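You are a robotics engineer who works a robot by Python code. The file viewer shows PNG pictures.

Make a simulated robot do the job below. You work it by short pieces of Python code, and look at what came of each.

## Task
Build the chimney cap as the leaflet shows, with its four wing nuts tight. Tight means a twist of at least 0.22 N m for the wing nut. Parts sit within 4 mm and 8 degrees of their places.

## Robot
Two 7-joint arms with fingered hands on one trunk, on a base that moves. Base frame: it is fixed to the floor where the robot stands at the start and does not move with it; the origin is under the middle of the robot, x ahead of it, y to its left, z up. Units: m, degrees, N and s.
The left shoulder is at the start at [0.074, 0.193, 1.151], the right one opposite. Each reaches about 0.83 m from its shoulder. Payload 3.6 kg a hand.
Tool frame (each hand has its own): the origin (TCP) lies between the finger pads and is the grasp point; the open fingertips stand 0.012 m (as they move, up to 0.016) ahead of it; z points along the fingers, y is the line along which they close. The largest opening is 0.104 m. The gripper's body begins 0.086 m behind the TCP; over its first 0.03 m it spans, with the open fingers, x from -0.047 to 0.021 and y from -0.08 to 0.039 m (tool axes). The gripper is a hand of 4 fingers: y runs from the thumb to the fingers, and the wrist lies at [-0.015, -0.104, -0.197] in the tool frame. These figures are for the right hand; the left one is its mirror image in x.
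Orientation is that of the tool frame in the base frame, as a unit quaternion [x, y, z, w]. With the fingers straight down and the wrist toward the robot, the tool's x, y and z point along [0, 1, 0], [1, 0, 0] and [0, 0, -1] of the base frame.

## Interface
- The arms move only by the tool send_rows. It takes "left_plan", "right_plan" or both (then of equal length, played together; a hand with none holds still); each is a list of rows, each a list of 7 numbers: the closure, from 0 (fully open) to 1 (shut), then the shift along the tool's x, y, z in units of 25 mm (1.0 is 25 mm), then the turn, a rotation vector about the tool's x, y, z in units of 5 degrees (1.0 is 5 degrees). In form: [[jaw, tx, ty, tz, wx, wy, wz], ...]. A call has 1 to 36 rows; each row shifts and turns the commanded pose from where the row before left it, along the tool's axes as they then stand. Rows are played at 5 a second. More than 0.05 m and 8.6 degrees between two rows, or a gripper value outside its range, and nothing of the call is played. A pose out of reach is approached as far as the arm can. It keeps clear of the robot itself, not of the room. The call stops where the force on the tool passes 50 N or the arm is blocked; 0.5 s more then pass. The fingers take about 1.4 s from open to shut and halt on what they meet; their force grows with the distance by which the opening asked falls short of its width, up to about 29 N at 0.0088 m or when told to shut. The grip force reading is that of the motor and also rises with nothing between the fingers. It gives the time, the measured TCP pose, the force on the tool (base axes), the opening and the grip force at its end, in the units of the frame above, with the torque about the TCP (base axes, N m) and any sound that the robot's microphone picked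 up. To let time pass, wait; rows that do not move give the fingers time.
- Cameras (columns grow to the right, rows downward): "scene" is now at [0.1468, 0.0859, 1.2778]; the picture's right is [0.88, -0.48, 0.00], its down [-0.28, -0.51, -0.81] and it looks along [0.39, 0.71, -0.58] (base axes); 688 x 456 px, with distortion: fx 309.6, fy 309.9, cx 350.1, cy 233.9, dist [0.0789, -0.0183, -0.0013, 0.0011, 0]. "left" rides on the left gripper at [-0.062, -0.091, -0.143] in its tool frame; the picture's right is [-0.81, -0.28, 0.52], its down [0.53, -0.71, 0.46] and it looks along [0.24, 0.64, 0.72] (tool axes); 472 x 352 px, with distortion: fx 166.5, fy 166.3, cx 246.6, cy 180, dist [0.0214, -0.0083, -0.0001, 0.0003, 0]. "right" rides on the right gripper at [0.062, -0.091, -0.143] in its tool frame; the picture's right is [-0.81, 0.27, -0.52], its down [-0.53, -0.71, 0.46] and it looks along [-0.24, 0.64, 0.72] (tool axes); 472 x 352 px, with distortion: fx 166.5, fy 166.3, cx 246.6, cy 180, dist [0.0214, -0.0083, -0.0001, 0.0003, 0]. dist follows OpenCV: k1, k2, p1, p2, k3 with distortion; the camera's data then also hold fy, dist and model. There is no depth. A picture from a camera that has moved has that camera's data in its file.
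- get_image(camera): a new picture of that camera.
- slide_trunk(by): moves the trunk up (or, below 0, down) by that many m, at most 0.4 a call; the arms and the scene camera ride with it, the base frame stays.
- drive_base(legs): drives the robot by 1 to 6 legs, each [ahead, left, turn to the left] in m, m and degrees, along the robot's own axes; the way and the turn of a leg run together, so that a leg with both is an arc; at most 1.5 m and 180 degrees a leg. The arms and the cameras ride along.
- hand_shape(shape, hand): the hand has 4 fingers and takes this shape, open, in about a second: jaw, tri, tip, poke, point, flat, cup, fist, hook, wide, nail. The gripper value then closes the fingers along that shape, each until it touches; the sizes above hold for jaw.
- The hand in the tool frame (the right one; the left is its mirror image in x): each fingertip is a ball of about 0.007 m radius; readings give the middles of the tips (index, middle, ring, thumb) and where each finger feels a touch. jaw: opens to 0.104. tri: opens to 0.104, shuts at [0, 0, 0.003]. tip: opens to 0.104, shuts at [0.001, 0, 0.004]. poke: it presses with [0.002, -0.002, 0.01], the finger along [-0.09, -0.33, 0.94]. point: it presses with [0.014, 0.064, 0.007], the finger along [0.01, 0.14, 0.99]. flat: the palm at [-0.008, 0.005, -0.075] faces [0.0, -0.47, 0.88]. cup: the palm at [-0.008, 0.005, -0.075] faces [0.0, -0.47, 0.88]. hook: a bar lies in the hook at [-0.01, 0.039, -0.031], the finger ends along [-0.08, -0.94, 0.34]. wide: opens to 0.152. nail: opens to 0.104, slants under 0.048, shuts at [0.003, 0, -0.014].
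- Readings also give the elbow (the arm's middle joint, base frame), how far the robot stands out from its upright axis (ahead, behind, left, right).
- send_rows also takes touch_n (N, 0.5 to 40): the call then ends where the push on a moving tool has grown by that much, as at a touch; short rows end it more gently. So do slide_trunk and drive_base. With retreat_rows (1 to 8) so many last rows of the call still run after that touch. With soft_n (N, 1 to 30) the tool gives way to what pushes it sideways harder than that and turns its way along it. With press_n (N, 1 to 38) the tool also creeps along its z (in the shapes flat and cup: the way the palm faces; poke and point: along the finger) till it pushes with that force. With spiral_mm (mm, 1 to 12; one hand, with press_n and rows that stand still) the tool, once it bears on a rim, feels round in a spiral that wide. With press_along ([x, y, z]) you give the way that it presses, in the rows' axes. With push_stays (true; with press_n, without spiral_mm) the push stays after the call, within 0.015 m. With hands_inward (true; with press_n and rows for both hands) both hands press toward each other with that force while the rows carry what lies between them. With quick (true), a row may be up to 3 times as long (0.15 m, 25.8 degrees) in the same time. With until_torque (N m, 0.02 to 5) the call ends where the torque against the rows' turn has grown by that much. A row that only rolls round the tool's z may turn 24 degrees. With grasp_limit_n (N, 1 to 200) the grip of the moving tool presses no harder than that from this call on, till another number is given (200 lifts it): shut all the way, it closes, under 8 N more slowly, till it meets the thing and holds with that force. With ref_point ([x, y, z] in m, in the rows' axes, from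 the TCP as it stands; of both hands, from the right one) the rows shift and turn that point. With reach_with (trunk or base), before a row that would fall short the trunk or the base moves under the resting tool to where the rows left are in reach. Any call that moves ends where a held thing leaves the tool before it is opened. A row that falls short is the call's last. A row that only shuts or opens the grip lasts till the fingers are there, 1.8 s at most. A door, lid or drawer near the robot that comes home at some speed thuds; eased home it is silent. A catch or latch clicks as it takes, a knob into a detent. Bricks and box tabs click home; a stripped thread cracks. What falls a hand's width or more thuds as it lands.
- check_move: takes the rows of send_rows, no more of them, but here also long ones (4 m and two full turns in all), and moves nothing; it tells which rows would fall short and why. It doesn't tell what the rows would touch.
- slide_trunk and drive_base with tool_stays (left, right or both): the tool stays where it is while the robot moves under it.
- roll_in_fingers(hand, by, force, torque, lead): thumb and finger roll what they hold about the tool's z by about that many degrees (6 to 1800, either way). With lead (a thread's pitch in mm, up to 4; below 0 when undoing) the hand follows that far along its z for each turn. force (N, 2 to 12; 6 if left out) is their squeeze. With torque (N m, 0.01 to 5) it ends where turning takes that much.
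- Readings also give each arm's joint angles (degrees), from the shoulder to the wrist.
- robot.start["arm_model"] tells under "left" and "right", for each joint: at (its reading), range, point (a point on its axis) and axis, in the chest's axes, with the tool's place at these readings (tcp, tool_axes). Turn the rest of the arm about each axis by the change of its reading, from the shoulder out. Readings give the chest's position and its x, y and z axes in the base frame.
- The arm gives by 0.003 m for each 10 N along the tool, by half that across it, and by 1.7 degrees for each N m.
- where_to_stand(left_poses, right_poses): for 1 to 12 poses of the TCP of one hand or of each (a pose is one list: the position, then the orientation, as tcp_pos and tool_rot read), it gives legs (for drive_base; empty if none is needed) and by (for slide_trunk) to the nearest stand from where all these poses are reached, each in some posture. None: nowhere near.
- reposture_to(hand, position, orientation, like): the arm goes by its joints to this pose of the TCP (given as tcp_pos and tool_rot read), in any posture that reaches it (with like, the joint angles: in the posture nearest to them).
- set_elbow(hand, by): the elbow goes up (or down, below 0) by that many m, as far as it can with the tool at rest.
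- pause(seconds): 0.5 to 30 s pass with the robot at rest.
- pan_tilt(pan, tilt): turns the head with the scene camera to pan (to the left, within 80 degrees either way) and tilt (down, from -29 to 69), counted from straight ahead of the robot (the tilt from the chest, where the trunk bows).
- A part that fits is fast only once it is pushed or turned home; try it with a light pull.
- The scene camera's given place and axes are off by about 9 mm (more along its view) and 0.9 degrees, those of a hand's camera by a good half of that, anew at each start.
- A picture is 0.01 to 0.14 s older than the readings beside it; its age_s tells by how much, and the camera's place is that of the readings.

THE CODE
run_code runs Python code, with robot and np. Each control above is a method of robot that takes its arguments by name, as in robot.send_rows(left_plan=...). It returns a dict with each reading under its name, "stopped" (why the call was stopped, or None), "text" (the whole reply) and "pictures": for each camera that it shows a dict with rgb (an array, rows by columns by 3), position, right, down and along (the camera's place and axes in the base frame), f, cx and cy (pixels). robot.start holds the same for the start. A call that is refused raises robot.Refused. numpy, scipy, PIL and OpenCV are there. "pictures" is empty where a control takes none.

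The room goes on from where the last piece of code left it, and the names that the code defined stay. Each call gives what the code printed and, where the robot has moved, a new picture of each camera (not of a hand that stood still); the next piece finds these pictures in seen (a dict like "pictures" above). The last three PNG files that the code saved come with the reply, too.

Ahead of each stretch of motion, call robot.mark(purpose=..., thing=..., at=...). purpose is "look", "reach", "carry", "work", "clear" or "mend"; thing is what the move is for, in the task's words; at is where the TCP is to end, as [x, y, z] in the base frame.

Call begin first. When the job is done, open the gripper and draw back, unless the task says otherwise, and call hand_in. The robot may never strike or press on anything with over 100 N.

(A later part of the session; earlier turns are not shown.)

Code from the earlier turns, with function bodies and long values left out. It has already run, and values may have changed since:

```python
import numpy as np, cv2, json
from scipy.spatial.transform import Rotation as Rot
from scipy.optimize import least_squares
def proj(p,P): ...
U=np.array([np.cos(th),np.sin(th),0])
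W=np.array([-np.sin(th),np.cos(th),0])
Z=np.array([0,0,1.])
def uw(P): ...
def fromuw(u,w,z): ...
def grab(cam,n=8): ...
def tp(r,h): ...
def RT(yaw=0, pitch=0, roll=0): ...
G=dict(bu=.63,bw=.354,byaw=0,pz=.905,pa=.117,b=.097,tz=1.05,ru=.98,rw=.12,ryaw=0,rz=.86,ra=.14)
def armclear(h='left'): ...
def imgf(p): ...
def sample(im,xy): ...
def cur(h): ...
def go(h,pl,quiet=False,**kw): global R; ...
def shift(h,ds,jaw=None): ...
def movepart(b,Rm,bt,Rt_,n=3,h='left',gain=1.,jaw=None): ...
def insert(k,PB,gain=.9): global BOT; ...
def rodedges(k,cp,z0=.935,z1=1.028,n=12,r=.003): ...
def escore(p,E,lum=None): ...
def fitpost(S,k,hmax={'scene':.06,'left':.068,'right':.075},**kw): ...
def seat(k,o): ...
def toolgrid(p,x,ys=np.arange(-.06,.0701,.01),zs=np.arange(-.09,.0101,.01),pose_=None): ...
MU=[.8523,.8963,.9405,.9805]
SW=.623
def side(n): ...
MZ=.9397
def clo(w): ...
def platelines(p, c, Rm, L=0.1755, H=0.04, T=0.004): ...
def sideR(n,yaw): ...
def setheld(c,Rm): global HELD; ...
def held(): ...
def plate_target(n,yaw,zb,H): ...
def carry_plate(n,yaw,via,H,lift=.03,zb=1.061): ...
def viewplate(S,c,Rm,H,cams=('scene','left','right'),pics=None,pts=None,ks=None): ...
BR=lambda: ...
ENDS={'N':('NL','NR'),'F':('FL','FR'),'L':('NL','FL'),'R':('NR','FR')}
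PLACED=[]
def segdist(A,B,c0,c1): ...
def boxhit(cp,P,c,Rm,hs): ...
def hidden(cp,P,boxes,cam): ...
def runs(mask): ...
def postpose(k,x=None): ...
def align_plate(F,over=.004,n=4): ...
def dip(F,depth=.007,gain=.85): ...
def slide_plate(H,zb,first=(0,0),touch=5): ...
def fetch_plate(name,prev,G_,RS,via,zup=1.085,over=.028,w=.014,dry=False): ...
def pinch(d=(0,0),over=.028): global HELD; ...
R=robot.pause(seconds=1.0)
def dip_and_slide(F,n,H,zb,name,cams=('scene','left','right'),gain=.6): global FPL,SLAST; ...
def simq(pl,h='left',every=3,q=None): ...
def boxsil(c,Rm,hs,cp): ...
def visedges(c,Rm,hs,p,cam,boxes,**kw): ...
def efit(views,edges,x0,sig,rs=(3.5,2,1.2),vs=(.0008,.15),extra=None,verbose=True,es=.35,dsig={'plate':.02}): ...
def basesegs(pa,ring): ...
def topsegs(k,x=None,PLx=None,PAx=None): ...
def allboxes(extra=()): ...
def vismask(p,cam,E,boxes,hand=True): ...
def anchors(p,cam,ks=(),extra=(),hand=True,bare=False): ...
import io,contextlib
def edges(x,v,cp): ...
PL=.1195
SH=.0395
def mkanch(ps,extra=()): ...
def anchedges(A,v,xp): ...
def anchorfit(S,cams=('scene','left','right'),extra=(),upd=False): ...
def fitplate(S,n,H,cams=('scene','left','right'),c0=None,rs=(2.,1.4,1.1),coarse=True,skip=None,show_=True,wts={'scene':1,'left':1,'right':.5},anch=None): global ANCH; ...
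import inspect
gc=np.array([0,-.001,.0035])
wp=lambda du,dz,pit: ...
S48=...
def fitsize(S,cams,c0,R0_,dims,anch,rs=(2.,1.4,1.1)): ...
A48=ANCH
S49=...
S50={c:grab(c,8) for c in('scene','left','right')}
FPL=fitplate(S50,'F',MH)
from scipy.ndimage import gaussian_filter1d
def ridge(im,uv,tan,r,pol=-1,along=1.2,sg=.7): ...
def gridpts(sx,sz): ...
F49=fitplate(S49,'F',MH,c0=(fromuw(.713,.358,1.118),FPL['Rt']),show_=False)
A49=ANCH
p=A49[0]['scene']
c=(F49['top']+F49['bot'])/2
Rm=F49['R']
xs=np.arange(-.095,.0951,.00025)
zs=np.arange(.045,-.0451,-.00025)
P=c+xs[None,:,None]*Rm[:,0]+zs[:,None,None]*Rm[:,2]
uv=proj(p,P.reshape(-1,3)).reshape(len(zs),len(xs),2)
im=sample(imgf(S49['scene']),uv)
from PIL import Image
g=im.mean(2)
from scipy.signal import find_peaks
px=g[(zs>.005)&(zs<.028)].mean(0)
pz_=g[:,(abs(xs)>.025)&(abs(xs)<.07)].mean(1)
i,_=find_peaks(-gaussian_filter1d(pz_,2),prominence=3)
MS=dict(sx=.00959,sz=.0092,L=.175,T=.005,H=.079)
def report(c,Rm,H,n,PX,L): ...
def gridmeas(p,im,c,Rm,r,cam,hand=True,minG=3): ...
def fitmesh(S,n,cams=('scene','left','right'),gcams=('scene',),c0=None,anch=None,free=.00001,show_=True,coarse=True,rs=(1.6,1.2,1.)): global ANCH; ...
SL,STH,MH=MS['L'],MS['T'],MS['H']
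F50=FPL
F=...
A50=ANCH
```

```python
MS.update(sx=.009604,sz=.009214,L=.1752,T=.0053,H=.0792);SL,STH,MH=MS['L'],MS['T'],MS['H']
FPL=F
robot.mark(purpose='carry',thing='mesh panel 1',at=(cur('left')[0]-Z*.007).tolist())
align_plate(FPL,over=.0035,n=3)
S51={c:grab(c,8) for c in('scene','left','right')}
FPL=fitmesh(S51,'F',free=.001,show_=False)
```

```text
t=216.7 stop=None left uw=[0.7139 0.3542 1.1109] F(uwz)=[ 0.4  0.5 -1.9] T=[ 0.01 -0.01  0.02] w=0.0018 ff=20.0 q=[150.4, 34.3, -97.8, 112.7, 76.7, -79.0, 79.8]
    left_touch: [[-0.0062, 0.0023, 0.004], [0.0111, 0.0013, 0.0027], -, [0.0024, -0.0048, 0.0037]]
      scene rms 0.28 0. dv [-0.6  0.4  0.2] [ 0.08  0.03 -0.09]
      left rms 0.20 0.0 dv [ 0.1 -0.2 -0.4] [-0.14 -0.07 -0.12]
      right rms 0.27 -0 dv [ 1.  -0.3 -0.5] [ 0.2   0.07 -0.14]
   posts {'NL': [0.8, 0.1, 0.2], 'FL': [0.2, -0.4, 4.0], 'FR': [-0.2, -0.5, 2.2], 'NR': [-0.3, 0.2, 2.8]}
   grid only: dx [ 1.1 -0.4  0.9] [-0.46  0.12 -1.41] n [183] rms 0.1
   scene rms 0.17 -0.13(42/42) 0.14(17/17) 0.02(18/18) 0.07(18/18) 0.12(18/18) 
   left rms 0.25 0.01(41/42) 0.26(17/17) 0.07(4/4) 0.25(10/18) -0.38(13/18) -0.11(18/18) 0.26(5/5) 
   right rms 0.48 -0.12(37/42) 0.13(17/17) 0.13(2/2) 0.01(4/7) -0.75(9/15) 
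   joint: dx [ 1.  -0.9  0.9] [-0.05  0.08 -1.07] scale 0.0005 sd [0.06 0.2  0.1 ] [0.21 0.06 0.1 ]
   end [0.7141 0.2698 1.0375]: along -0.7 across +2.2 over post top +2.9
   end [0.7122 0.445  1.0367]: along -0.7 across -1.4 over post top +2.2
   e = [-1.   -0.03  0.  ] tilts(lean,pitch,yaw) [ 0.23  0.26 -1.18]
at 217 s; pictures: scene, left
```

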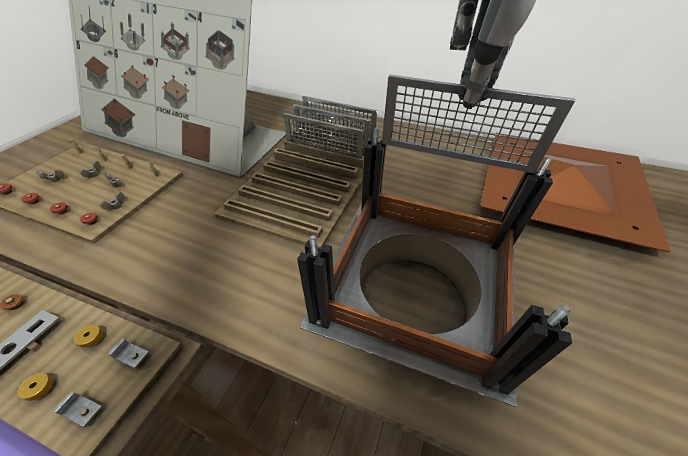

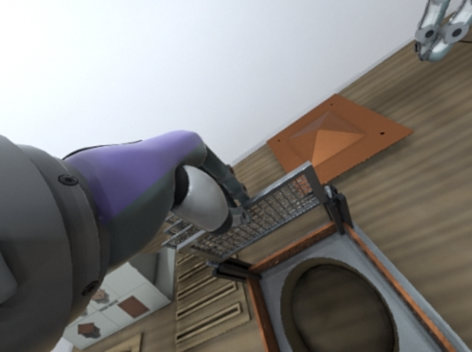

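```python
def inhand(F,A):
    p=A[0]['left'];Rc=np.array([p['right'],p['down'],p['along']]).T;return Rc,Rc.T@F['R'],Rc.T@(F['top']-p['position'])
def cmpih(F1,A1,F2,A2):
    a=inhand(F1,A1);b=inhand(F2,A2)
    print('   hand turned',Rot.from_matrix(F1['Rt'].T@b[0]@a[0].T@F1['Rt']).as_rotvec(degrees=True).round(2),'panel in hand',Rot.from_matrix(a[1].T@b[1]).as_rotvec(degrees=True).round(2),(a[1].T@(b[2]-a[2])*1000).round(1))
A51=ANCH;F51=FPL;cmpih(F,A50,F51,A51)
def nudge(F,over=.0025,n=2,gt=1.,gr=1.):
    setheld(F['top'],F['R']);b=F['bot'];tgt=F['mid']+Z*b[2];tgt=b+(tgt-b)*gt;tgt[2]=G['pz']+PL+over
    go('left',movepart(b,F['R'],tgt,F['Rt'],n=n,gain=gr))
nudge(FPL)
S52={c:grab(c,8) for c in('scene','left','right')}
FPL=fitmesh(S52,'F',free=.001,show_=False,coarse=False);A52=ANCH;cmpih(F51,A51,FPL,A52)
```

```text
hand turned [-1.37  0.87 -2.77] panel in hand [-0.01  0.05 -0.93] [0.1 0.1 0. ]
t=217.6 stop=None left uw=[0.7149 0.356  1.1123] F(uwz)=[ 0.3 -0.3 -0.9] T=[-0.02  0.01 -0.02] w=0.0018 ff=19.7 q=[150.7, 33.7, -98.0, 112.5, 76.5, -80.0, 80.8]
    left_touch: [[-0.0061, 0.0021, 0.0039], [0.0108, 0.0016, 0.0026], -, [0.0013, -0.0038, 0.0037]]
      scene rms 0.29 -0 dv [-0.3  0.4  0.1] [ 0.06 -0.   -0.14]
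      left rms 0.18 0.1 dv [ 0.1  0.7 -0.1] [-0.18 -0.03  0.01]
      right rms 0.28 -0 dv [ 1.  -0.5 -0.7] [ 0.19  0.09 -0.18]
   posts {'NL': [0.9, 0.1, 0.0], 'FL': [0.2, -0.3, 4.1], 'FR': [-0.2, -0.3, 2.5], 'NR': [-0.3, 0.1, 2.9]}
   grid only: dx [-0.7  1.2 -1.2] [-0.21  0.14 -0.56] n [183] rms 0.11
   scene rms 0.19 -0.13(42/42) 0.14(17/17) 0.00(18/18) 0.12(18/18) 0.11(18/18) 
   left rms 0.23 0.01(42/42) 0.14(17/17) 0.26(4/4) 0.07(12/18) -0.37(17/18) -0.11(18/18) 0.26(5/5) 
   right rms 0.44 -0.23(40/42) -0.11(7/17) 0.39(8/8) -0.55(6/14) 
   joint: dx [-0.8  0.8 -1.3] [ 0.02  0.07 -0.22] scale 0.0007 sd [0.06 0.19 0.1 ] [0.2  0.06 0.1 ]
   end [0.716  0.2714 1.0369]: along +0.8 across +0.2 over post top +2.3
   end [0.7109 0.4466 1.0377]: along +0.8 across -0.2 over post top +3.1
   e = [-1.   -0.03  0.  ] tilts(lean,pitch,yaw) [ 0.13 -0.25 -0.12]
   hand turned [-0.15 -0.49  1.03] panel in hand [ 0.05 -0.02  0.01] [-0.1 -0.   0. ]
at 218 s; pictures: scene
```

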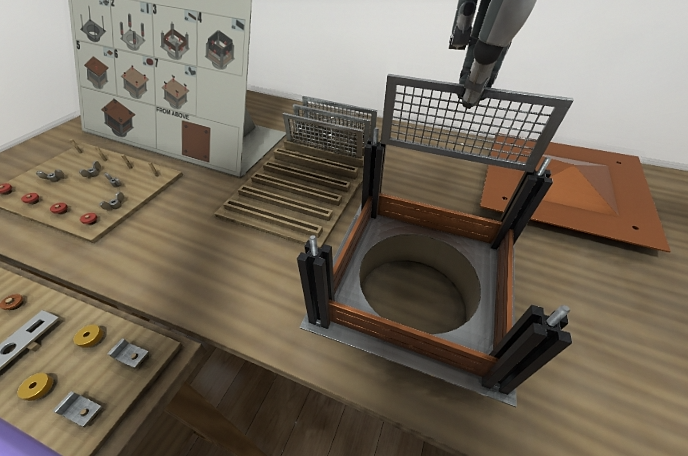

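```python
def mesh_in(F,n,name,cams=('scene','left','right'),gcams=('scene',),d0=(0,0)):
    global FPL,SLAST
    zb=G['pz']+SH;setheld(F['top'],F['R'])
    robot.mark(purpose='work',thing=name,at=(cur('left')[0]-Z*(F['bot'][2]-zb)).tolist())
    d=F['bot'][2]-G['pz']-PL+.006
    go('left',shift('left',[(d0[0],d0[1],-d/3),(0,0,-d/3),(0,0,-d/3)]),touch_n=2.5);stopped=R['stopped']
    SLAST={c:grab(c,6) for c in('scene','left','right')}
    F2=fitmesh(SLAST,n,cams=cams,gcams=gcams,free=.001,show_=False,coarse=True)
    pit=Rot.from_matrix(F2['Rt'].T@F2['R']).as_rotvec(degrees=True)[1];over=F2['bot'][2]-G['pz']-PL;FPL=F2
    if stopped or abs(pit)>1.1 or over>-.0035 or abs(F2['ac']).max()>.002:
        print('NOT IN',pit,over);viewplate(SLAST,F2['top'],F2['R'],MH,ks=ENDS[n]);return False
    slide_plate(MH,zb)
    SLAST={c:grab(c,4) for c in('scene','left','right')}
    viewplate(SLAST,side(n)+Z*(zb+MH),F['Rt'],MH,ks=ENDS[n]);return True
print(mesh_in(FPL,'F','mesh panel 1'))
```

```text
t=218.7 stop=None left uw=[0.7145 0.3556 1.1012] F(uwz)=[-0.3 -1.7 -1.2] T=[-0.01 -0.04  0.01] w=0.0017 ff=20.3 q=[149.8, 33.8, -98.5, 113.5, 75.2, -79.7, 82.0]
    left_touch: [[-0.0063, 0.0024, 0.0042], [0.0111, 0.0014, 0.0031], -, [0.002, -0.0035, 0.0032]]
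      scene rms 0.26 0. dv [-0.3  0.4  0.5] [ 0.06  0.02 -0.12]
      left rms 0.19 0.1 dv [ 1.3 -0.5 -0.5] [-0.13  0.02 -0.15]
      right rms 0.26 -0 dv [ 0.9 -0.2 -0.5] [ 0.2   0.09 -0.12]
   posts {'NL': [0.9, 0.1, 0.0], 'FL': [0.3, -0.5, 3.5], 'FR': [-0.2, -0.4, 2.7], 'NR': [-0.3, 0.2, 2.8]}
   grid only: dx [0.1 0.1 2.2] [-0.69  0.23 -0.27] n [182] rms 0.11
   scene rms 0.18 -0.24(39/40) 0.24(17/17) 0.06(18/18) 0.14(17/17) 0.13(17/17) 
   left rms 0.23 0.00(38/41) 0.24(19/19) 0.04(4/4) 0.10(8/17) -0.49(15/17) -0.13(18/18) 0.11(6/6) 
   right rms 0.45 0.01(28/38) 0.00(23/24) 0.78(6/6) 0.14(8/12) 
   joint: dx [ 0.1 -0.3  2.3] [-0.35  0.21 -0.1 ] scale 0.0003 sd [0.06 0.19 0.11] [0.2  0.07 0.1 ]
   end [0.7161 0.2708 1.0284]: along +0.3 across +0.0 over post top -6.2
   end [0.7116 0.446  1.0285]: along +0.3 across -0.9 over post top -6.0
   e = [-1.   -0.03  0.  ] tilts(lean,pitch,yaw) [-0.23 -0.04 -0.31]
t=222.8 stop=stopped in row 9 (left hand): the force on the tool changed by as much as was asked; the commanded pose now lies on the row's line, as far along as the tool got left uw=[0.7137 0.3558 1.027 ] F(uwz)=[ 0.1 -0.3  0.5] T=[-0.   -0.01  0.02] w=0.0018 ff=19.2 q=[143.0, 34.0, -104.2, 118.5, 64.4, -76.1, 89.9]
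    left_touch: [[-0.0058, 0.0019, 0.0036], [0.0102, 0.0013, 0.0029], -, [0.0033, -0.0039, 0.0028]]
   elbow [0.524 0.654 1.255] wrist [0.594 0.375 1.215] axis-to-rod {'NL': 0.179, 'FL': 0.211, 'FR': 0.231, 'NR': 0.211}
   lower edge over its seat mm -2.6
scene crop 348 127 6
left crop 152 136 6
right crop 164 94 12
True
at 223 s; pictures: scene, left, a.png, b.png, c.png
```

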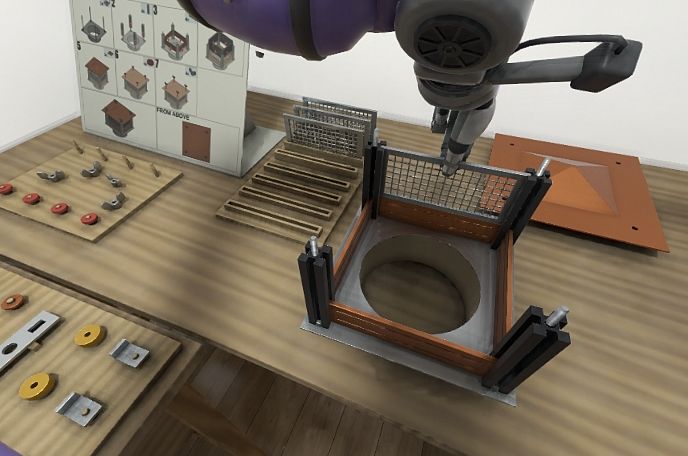

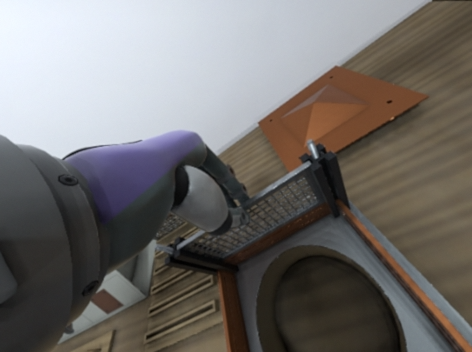

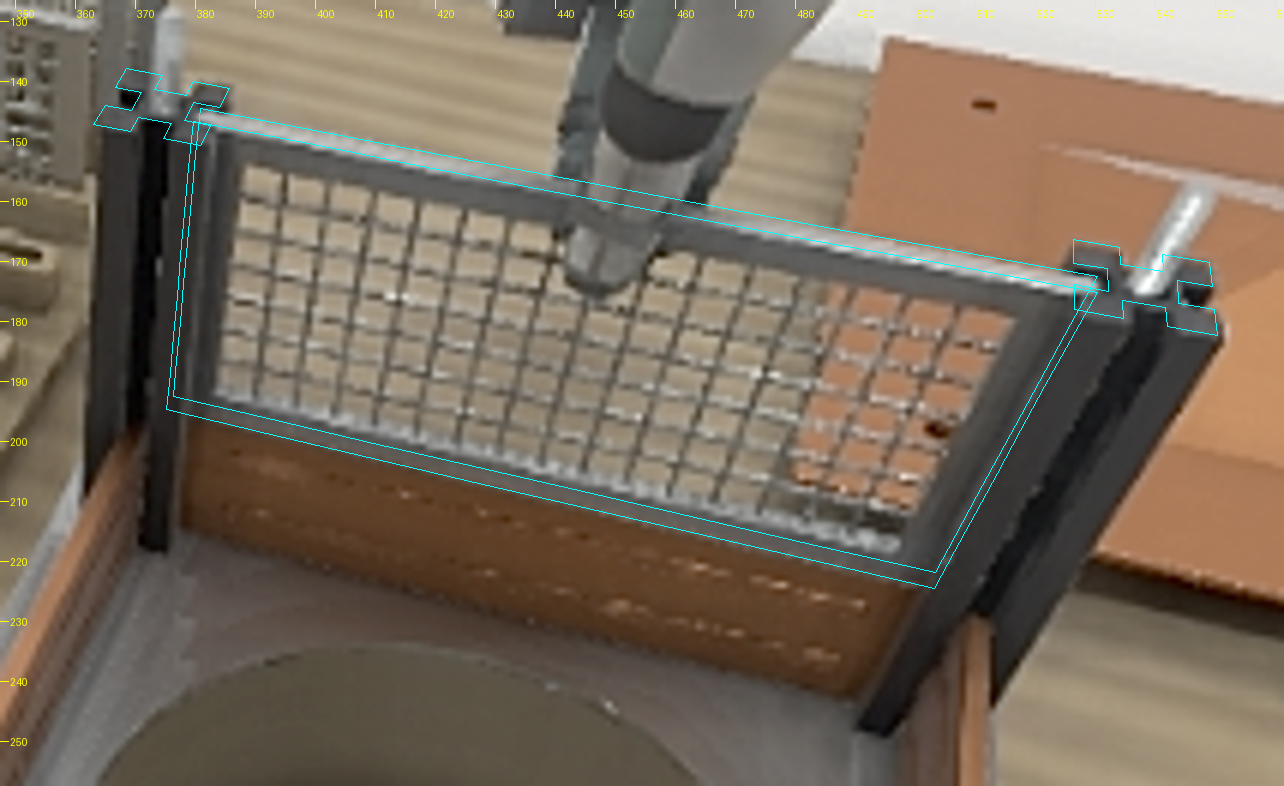

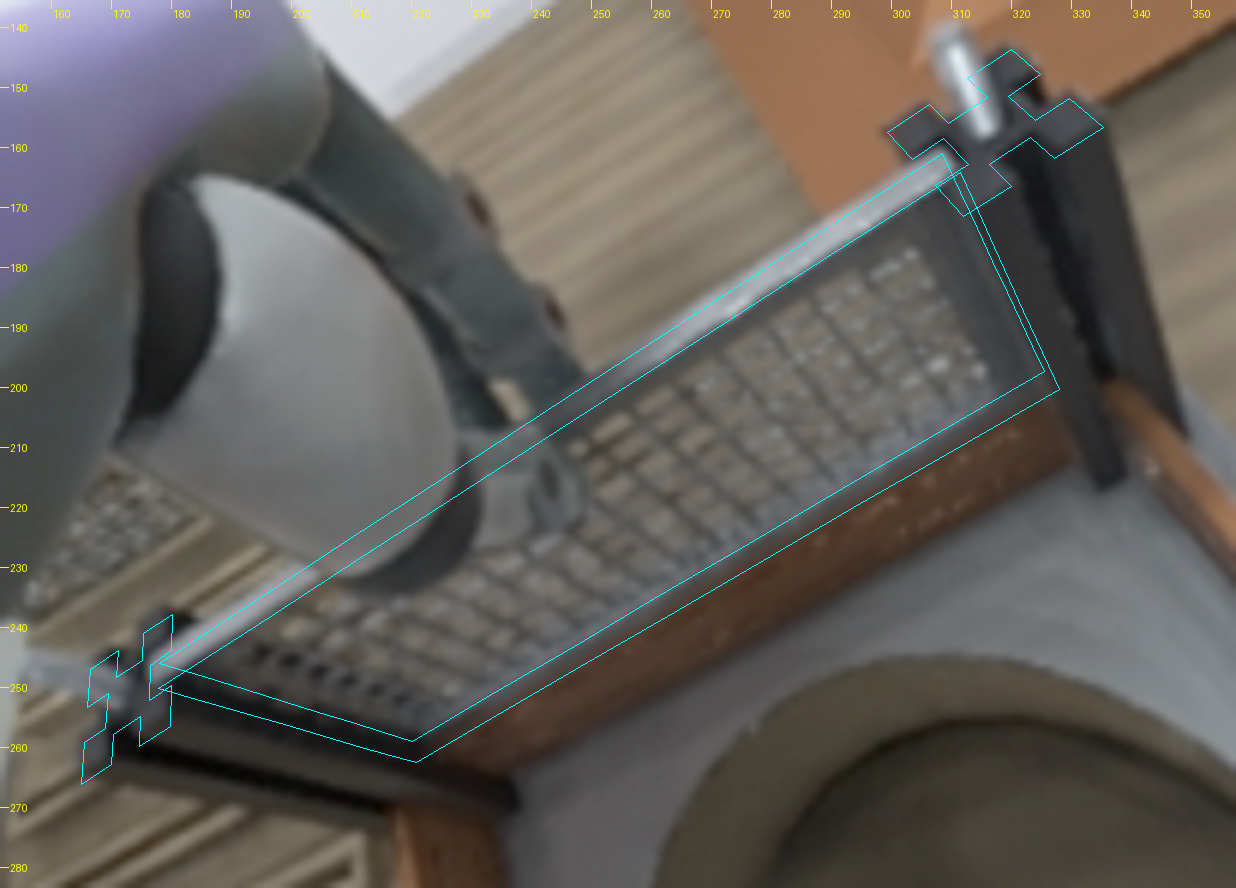

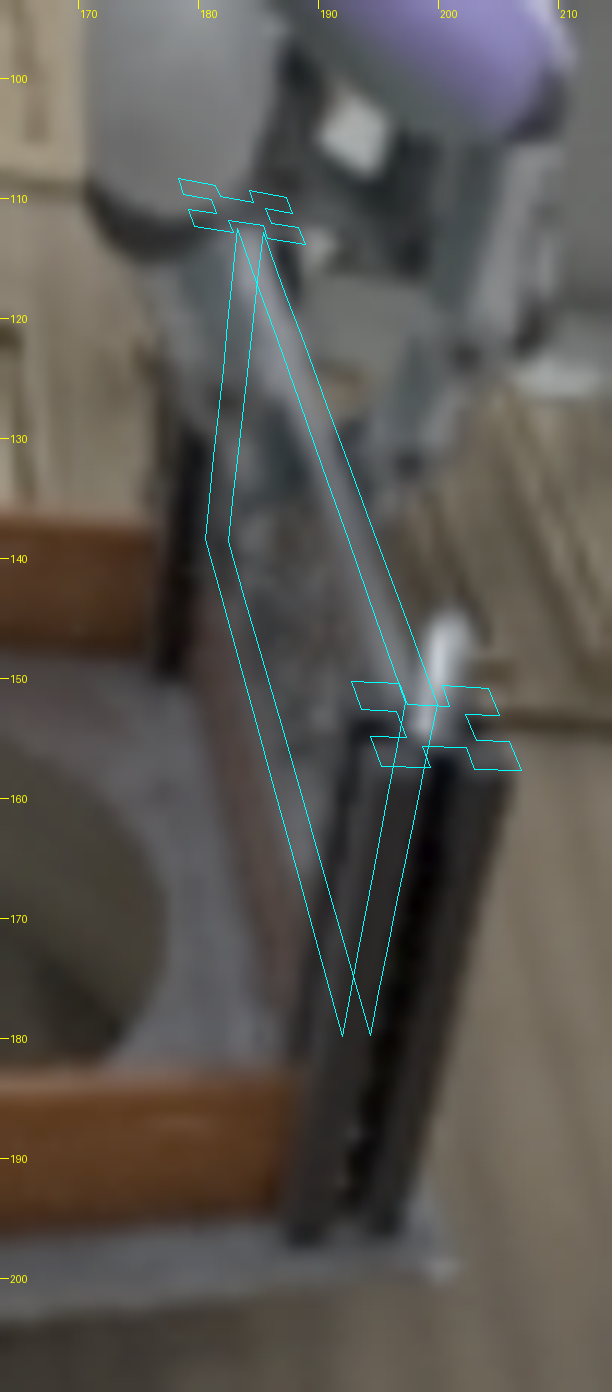

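```python
def placed_mesh(n,F): PLACED.append((side(n)+Z*(G['pz']+SH+MH/2),F['Rt'],np.array([SL/2,STH/2+.001,MH/2])))
placed_mesh('F',FPL)
RS=RT(0,4)
GM=fromuw(MU[1]+.002,SW-.001,MZ-.008)-RS@gc
S53=fetch_plate('mesh panel 2','mesh panel 1',GM,RS,[(fromuw(.80,.50,1.08),RT(0,2)),(fromuw(.875,.605,1.04),RT(0,4))],zup=1.082,over=.026,w=.013)
if S53:
    viewplate(S53,fromuw(MU[1]+.002,SW-.001,MZ),np.array([W,-U,Z]).T,MH,cams=('scene','left'))
```

```text
15
   CHECK: every row is in reach
t=227.5 stop=None left uw=[0.9004 0.6224 0.9632] F(uwz)=[-0.2  1.   0.6] T=[ 0.02 -0.03 -0.02] w=0.0151 ff=0.0 q=[125.6, 46.6, -102.3, 67.0, 78.9, -47.2, 28.4]
   elbow [0.504 0.71  1.175] wrist [0.783 0.637 1.152] axis-to-rod {'NL': 0.237, 'FL': 0.219, 'FR': 0.391, 'NR': 0.373}
[[-0.009, 0.0136, 0.0043], [0.0088, 0.0136, 0.0041], [0.0253, -0.0065, -0.0549], [-0.0002, -0.0152, 0.0022]] err [1.3 0.4 1.9]
scene crop 261 97 11
left crop 172 153 7
at 228 s; pictures: scene, left, a.png, b.png
```

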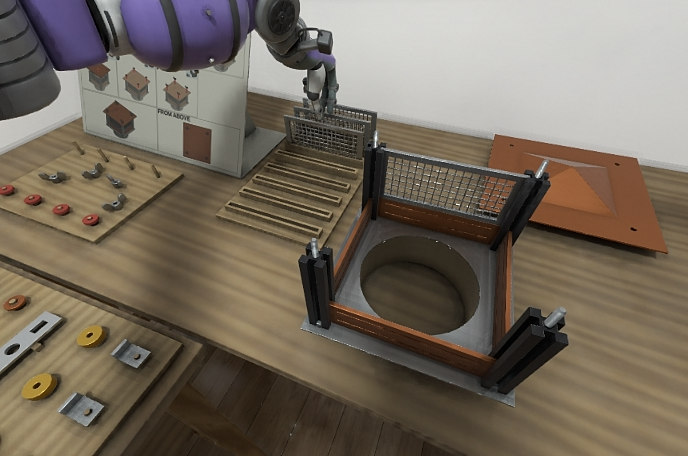

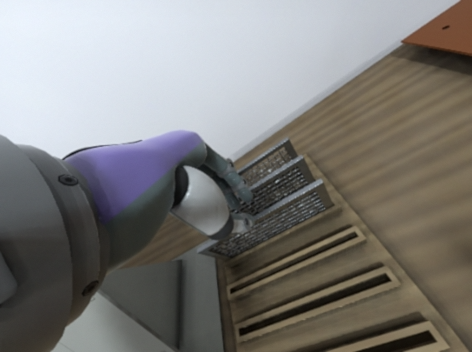

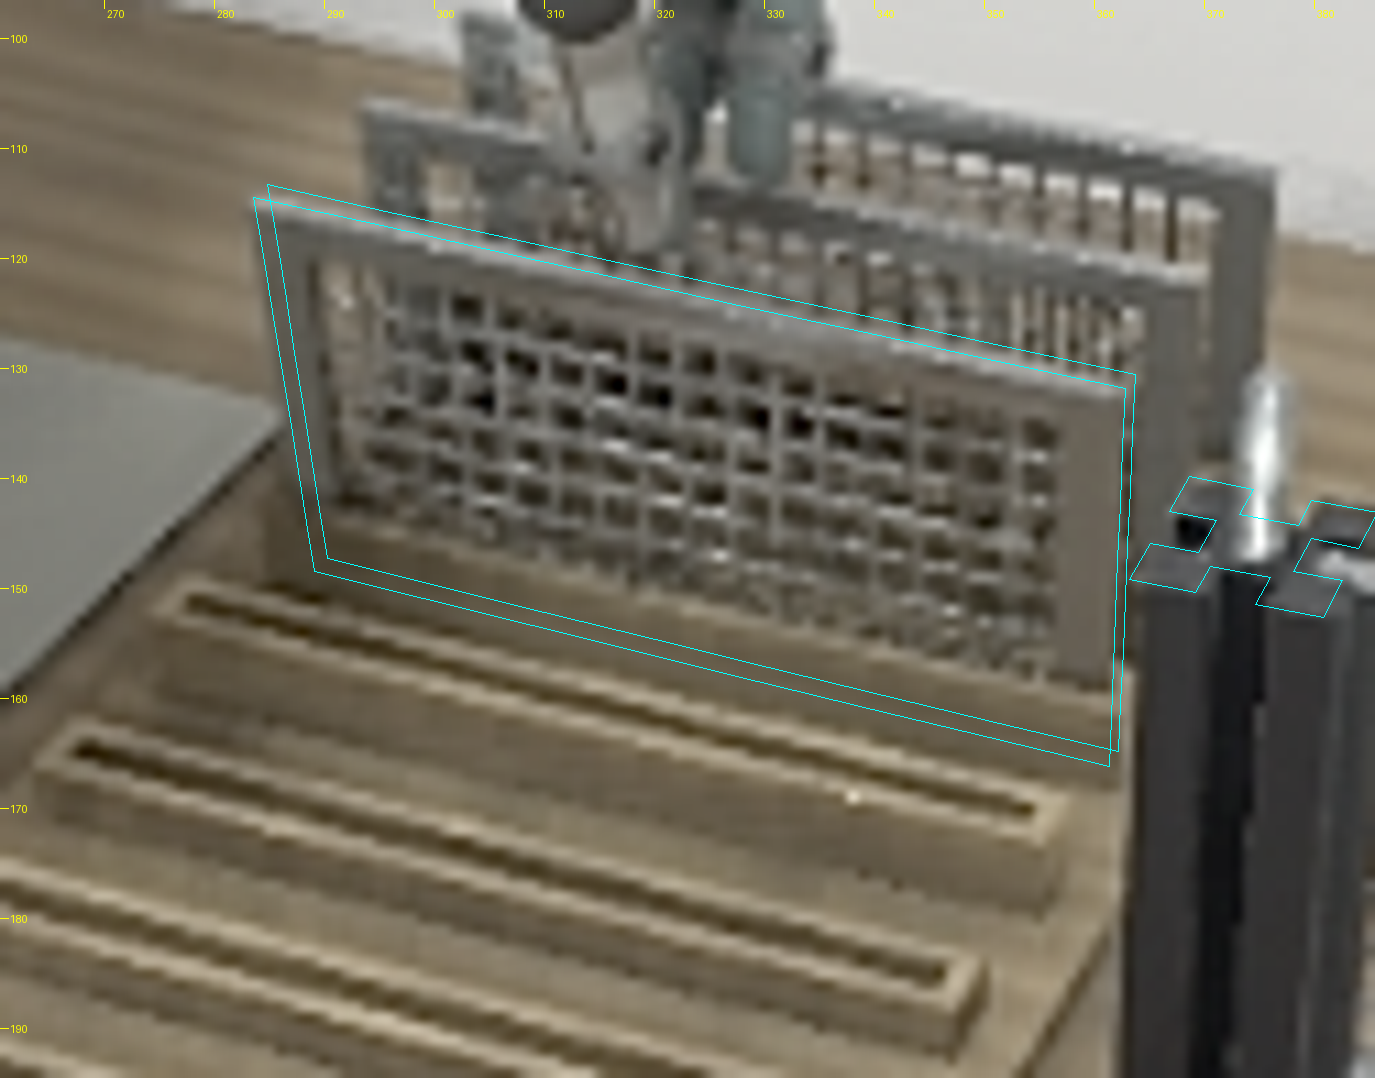

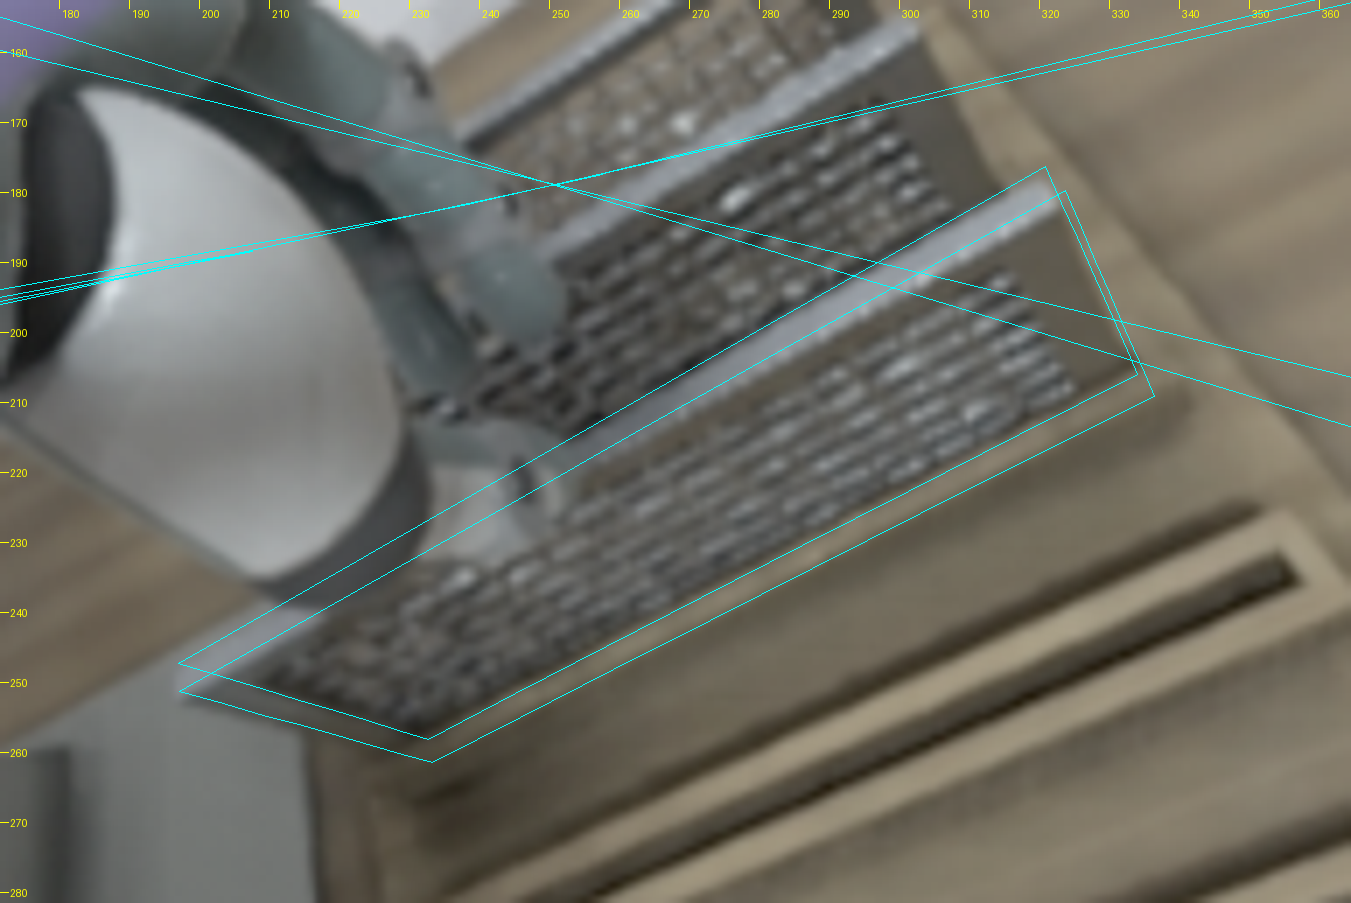

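```python
ok=pinch((-.0025,0),over=.027);print(ok,R['left_fingertips'])
HELD=(np.array([0.,-.0003,-.0052]),np.diag([1.,-1,-1])@Rot.from_euler('x',2.5,degrees=True).as_matrix())
S54={c:grab(c,4) for c in('scene','left')}
c,Rm=held();viewplate(S54,c,Rm,MH,cams=('scene','left'),ks=['FR'])
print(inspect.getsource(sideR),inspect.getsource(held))
```

```text
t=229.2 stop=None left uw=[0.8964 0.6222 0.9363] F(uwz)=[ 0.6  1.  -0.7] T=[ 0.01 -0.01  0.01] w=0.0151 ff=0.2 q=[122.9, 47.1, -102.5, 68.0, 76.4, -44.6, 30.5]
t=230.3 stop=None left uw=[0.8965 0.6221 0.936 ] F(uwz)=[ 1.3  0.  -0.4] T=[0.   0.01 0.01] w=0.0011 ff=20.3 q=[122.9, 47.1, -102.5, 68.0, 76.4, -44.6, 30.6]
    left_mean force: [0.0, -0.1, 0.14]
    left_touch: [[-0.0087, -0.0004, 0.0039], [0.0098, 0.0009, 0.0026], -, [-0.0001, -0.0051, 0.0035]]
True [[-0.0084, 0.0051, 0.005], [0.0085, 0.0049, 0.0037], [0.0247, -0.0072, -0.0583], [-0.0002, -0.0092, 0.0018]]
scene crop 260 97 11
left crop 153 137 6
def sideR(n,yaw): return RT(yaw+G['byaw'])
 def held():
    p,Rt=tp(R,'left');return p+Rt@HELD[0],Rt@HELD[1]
at 230 s; pictures: scene, left, a.png, b.png
```

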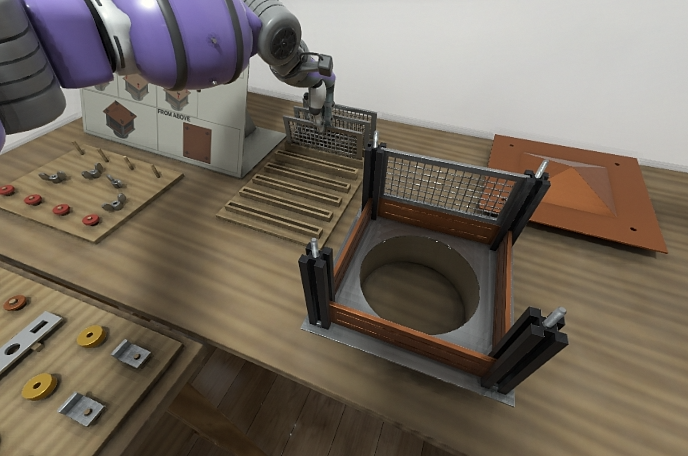

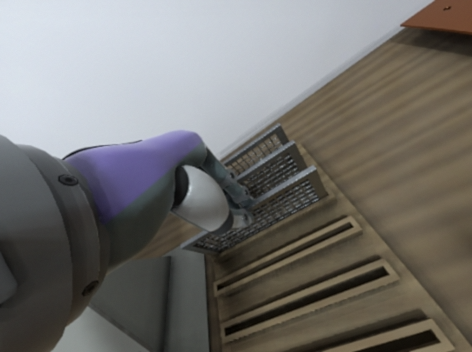

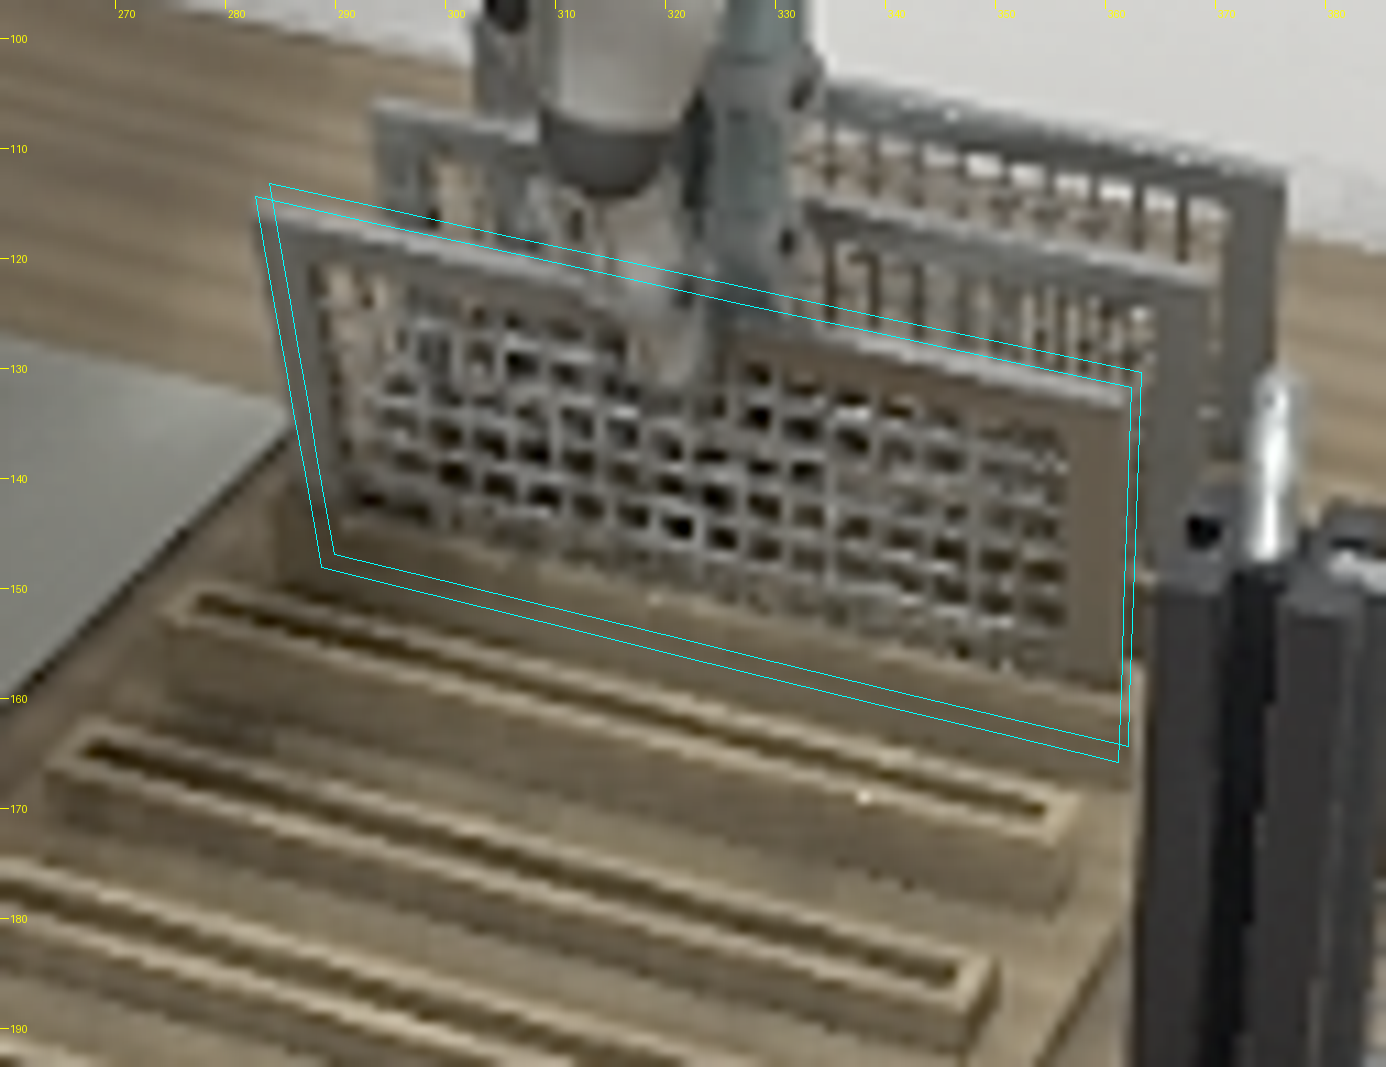

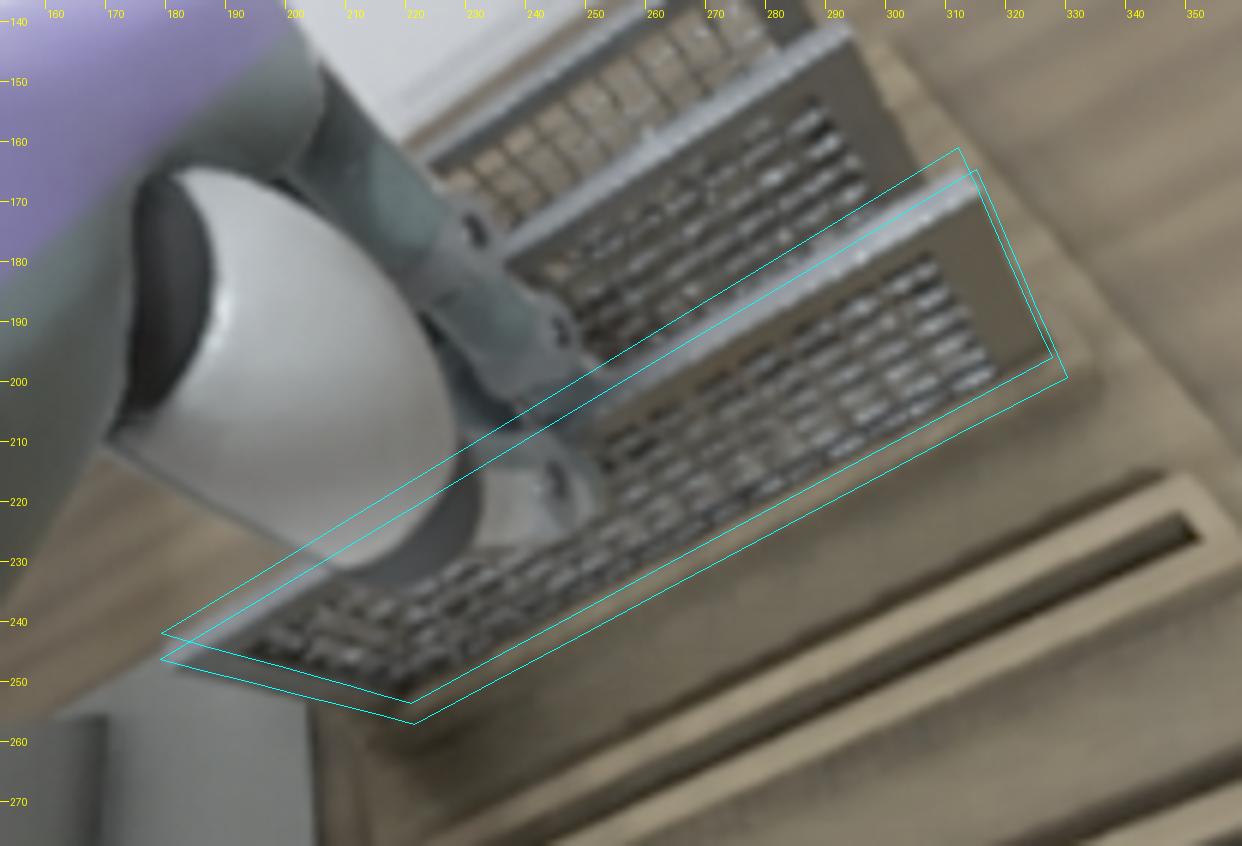

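```python
HELD=(np.array([0.,-.0018,-.0033]),np.diag([1.,-1,-1])@Rot.from_euler('x',1.5,degrees=True).as_matrix())
pl=carry_plate('L',-90,[(fromuw(.855,.62,1.05),RT(-6,2)),(fromuw(.745,.58,1.14),RT(-42,1))],MH,lift=.032,zb=1.059)
if pl:
    robot.mark(purpose='carry',thing='mesh panel 2',at=pl[-1][0].tolist())
    go('left',pl);armclear()
    S55={c:grab(c,8) for c in('scene','left','right')}
    FPL=fitmesh(S55,'L',gcams=('right',),free=.001)
```

```text
23
   CHECK: every row is in reach
t=235.1 stop=None left uw=[0.6152 0.4463 1.1341] F(uwz)=[ 0.3  0.2 -0.7] T=[0.   0.01 0.01] w=0.0 ff=20.2 q=[142.3, 57.9, -84.5, 106.8, 130.1, -78.4, -32.7]
    left_touch: [[-0.009, 0.0011, 0.0037], [0.0116, 0.0009, 0.003], -, [0.0008, -0.0047, 0.0034]]
   elbow [0.446 0.751 1.226] wrist [0.626 0.552 1.332] axis-to-rod {'NL': 0.266, 'FL': 0.305, 'FR': 0.41, 'NR': 0.372}
      scene rms 0.27 -0 dv [-0.2  0.4  0.1] [ 0.08 -0.   -0.15]
      left rms 0.31 -0. dv [ 0.3 -0.5  0.1] [-0.21 -0.06 -0.19]
      right rms 0.30 -0 dv [ 1.2 -0.5 -0.7] [ 0.15  0.09 -0.11]
   posts {'NL': [1.0, 0.2, 0.0], 'FL': [0.3, -0.5, 1.7], 'FR': [0.0, -0.4, 2.2], 'NR': [-0.2, 0.1, 2.6]}
   grid only: dx [ 2.9 -0.   1. ] [ 4.86  1.57 -0.04] n [150] rms 0.15
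   scene rms 0.55 -0.33(18/18) 0.95(8/18) 0.29(31/42) -1.31(3/3) -0.46(1/3) -0.13(18/18) -0.13(17/17) 0.69(10/17) 
   left rms 0.31 0.24(32/42) -0.16(17/17) 0.37(3/3) -0.17(18/18) -0.22(17/18) -0.12(18/18) 0.31(5/5) 
   right rms 0.26 0.09(14/14) -0.16(16/16) -0.20(42/42) 0.22(15/18) 0.16(18/18) 
   joint: dx [ 2.5 -1.2  1. ] [ 5.37  1.07 -0.79] scale -0.001 sd [0.07 0.12 0.09] [0.15 0.07 0.07]
   end [0.5282 0.4539 1.0615]: along +0.7 across +7.4 over post top +26.9
   end [0.7033 0.4581 1.0578]: along +0.7 across +5.7 over post top +23.2
   e = [-0.03  1.    0.  ] tilts(lean,pitch,yaw) [ 6.53  1.15 -0.62]
scene crop 282 32 5
left crop 155 138 6
right crop 51 15 8
at 235 s; pictures: scene, left, a.png, b.png, c.png
```

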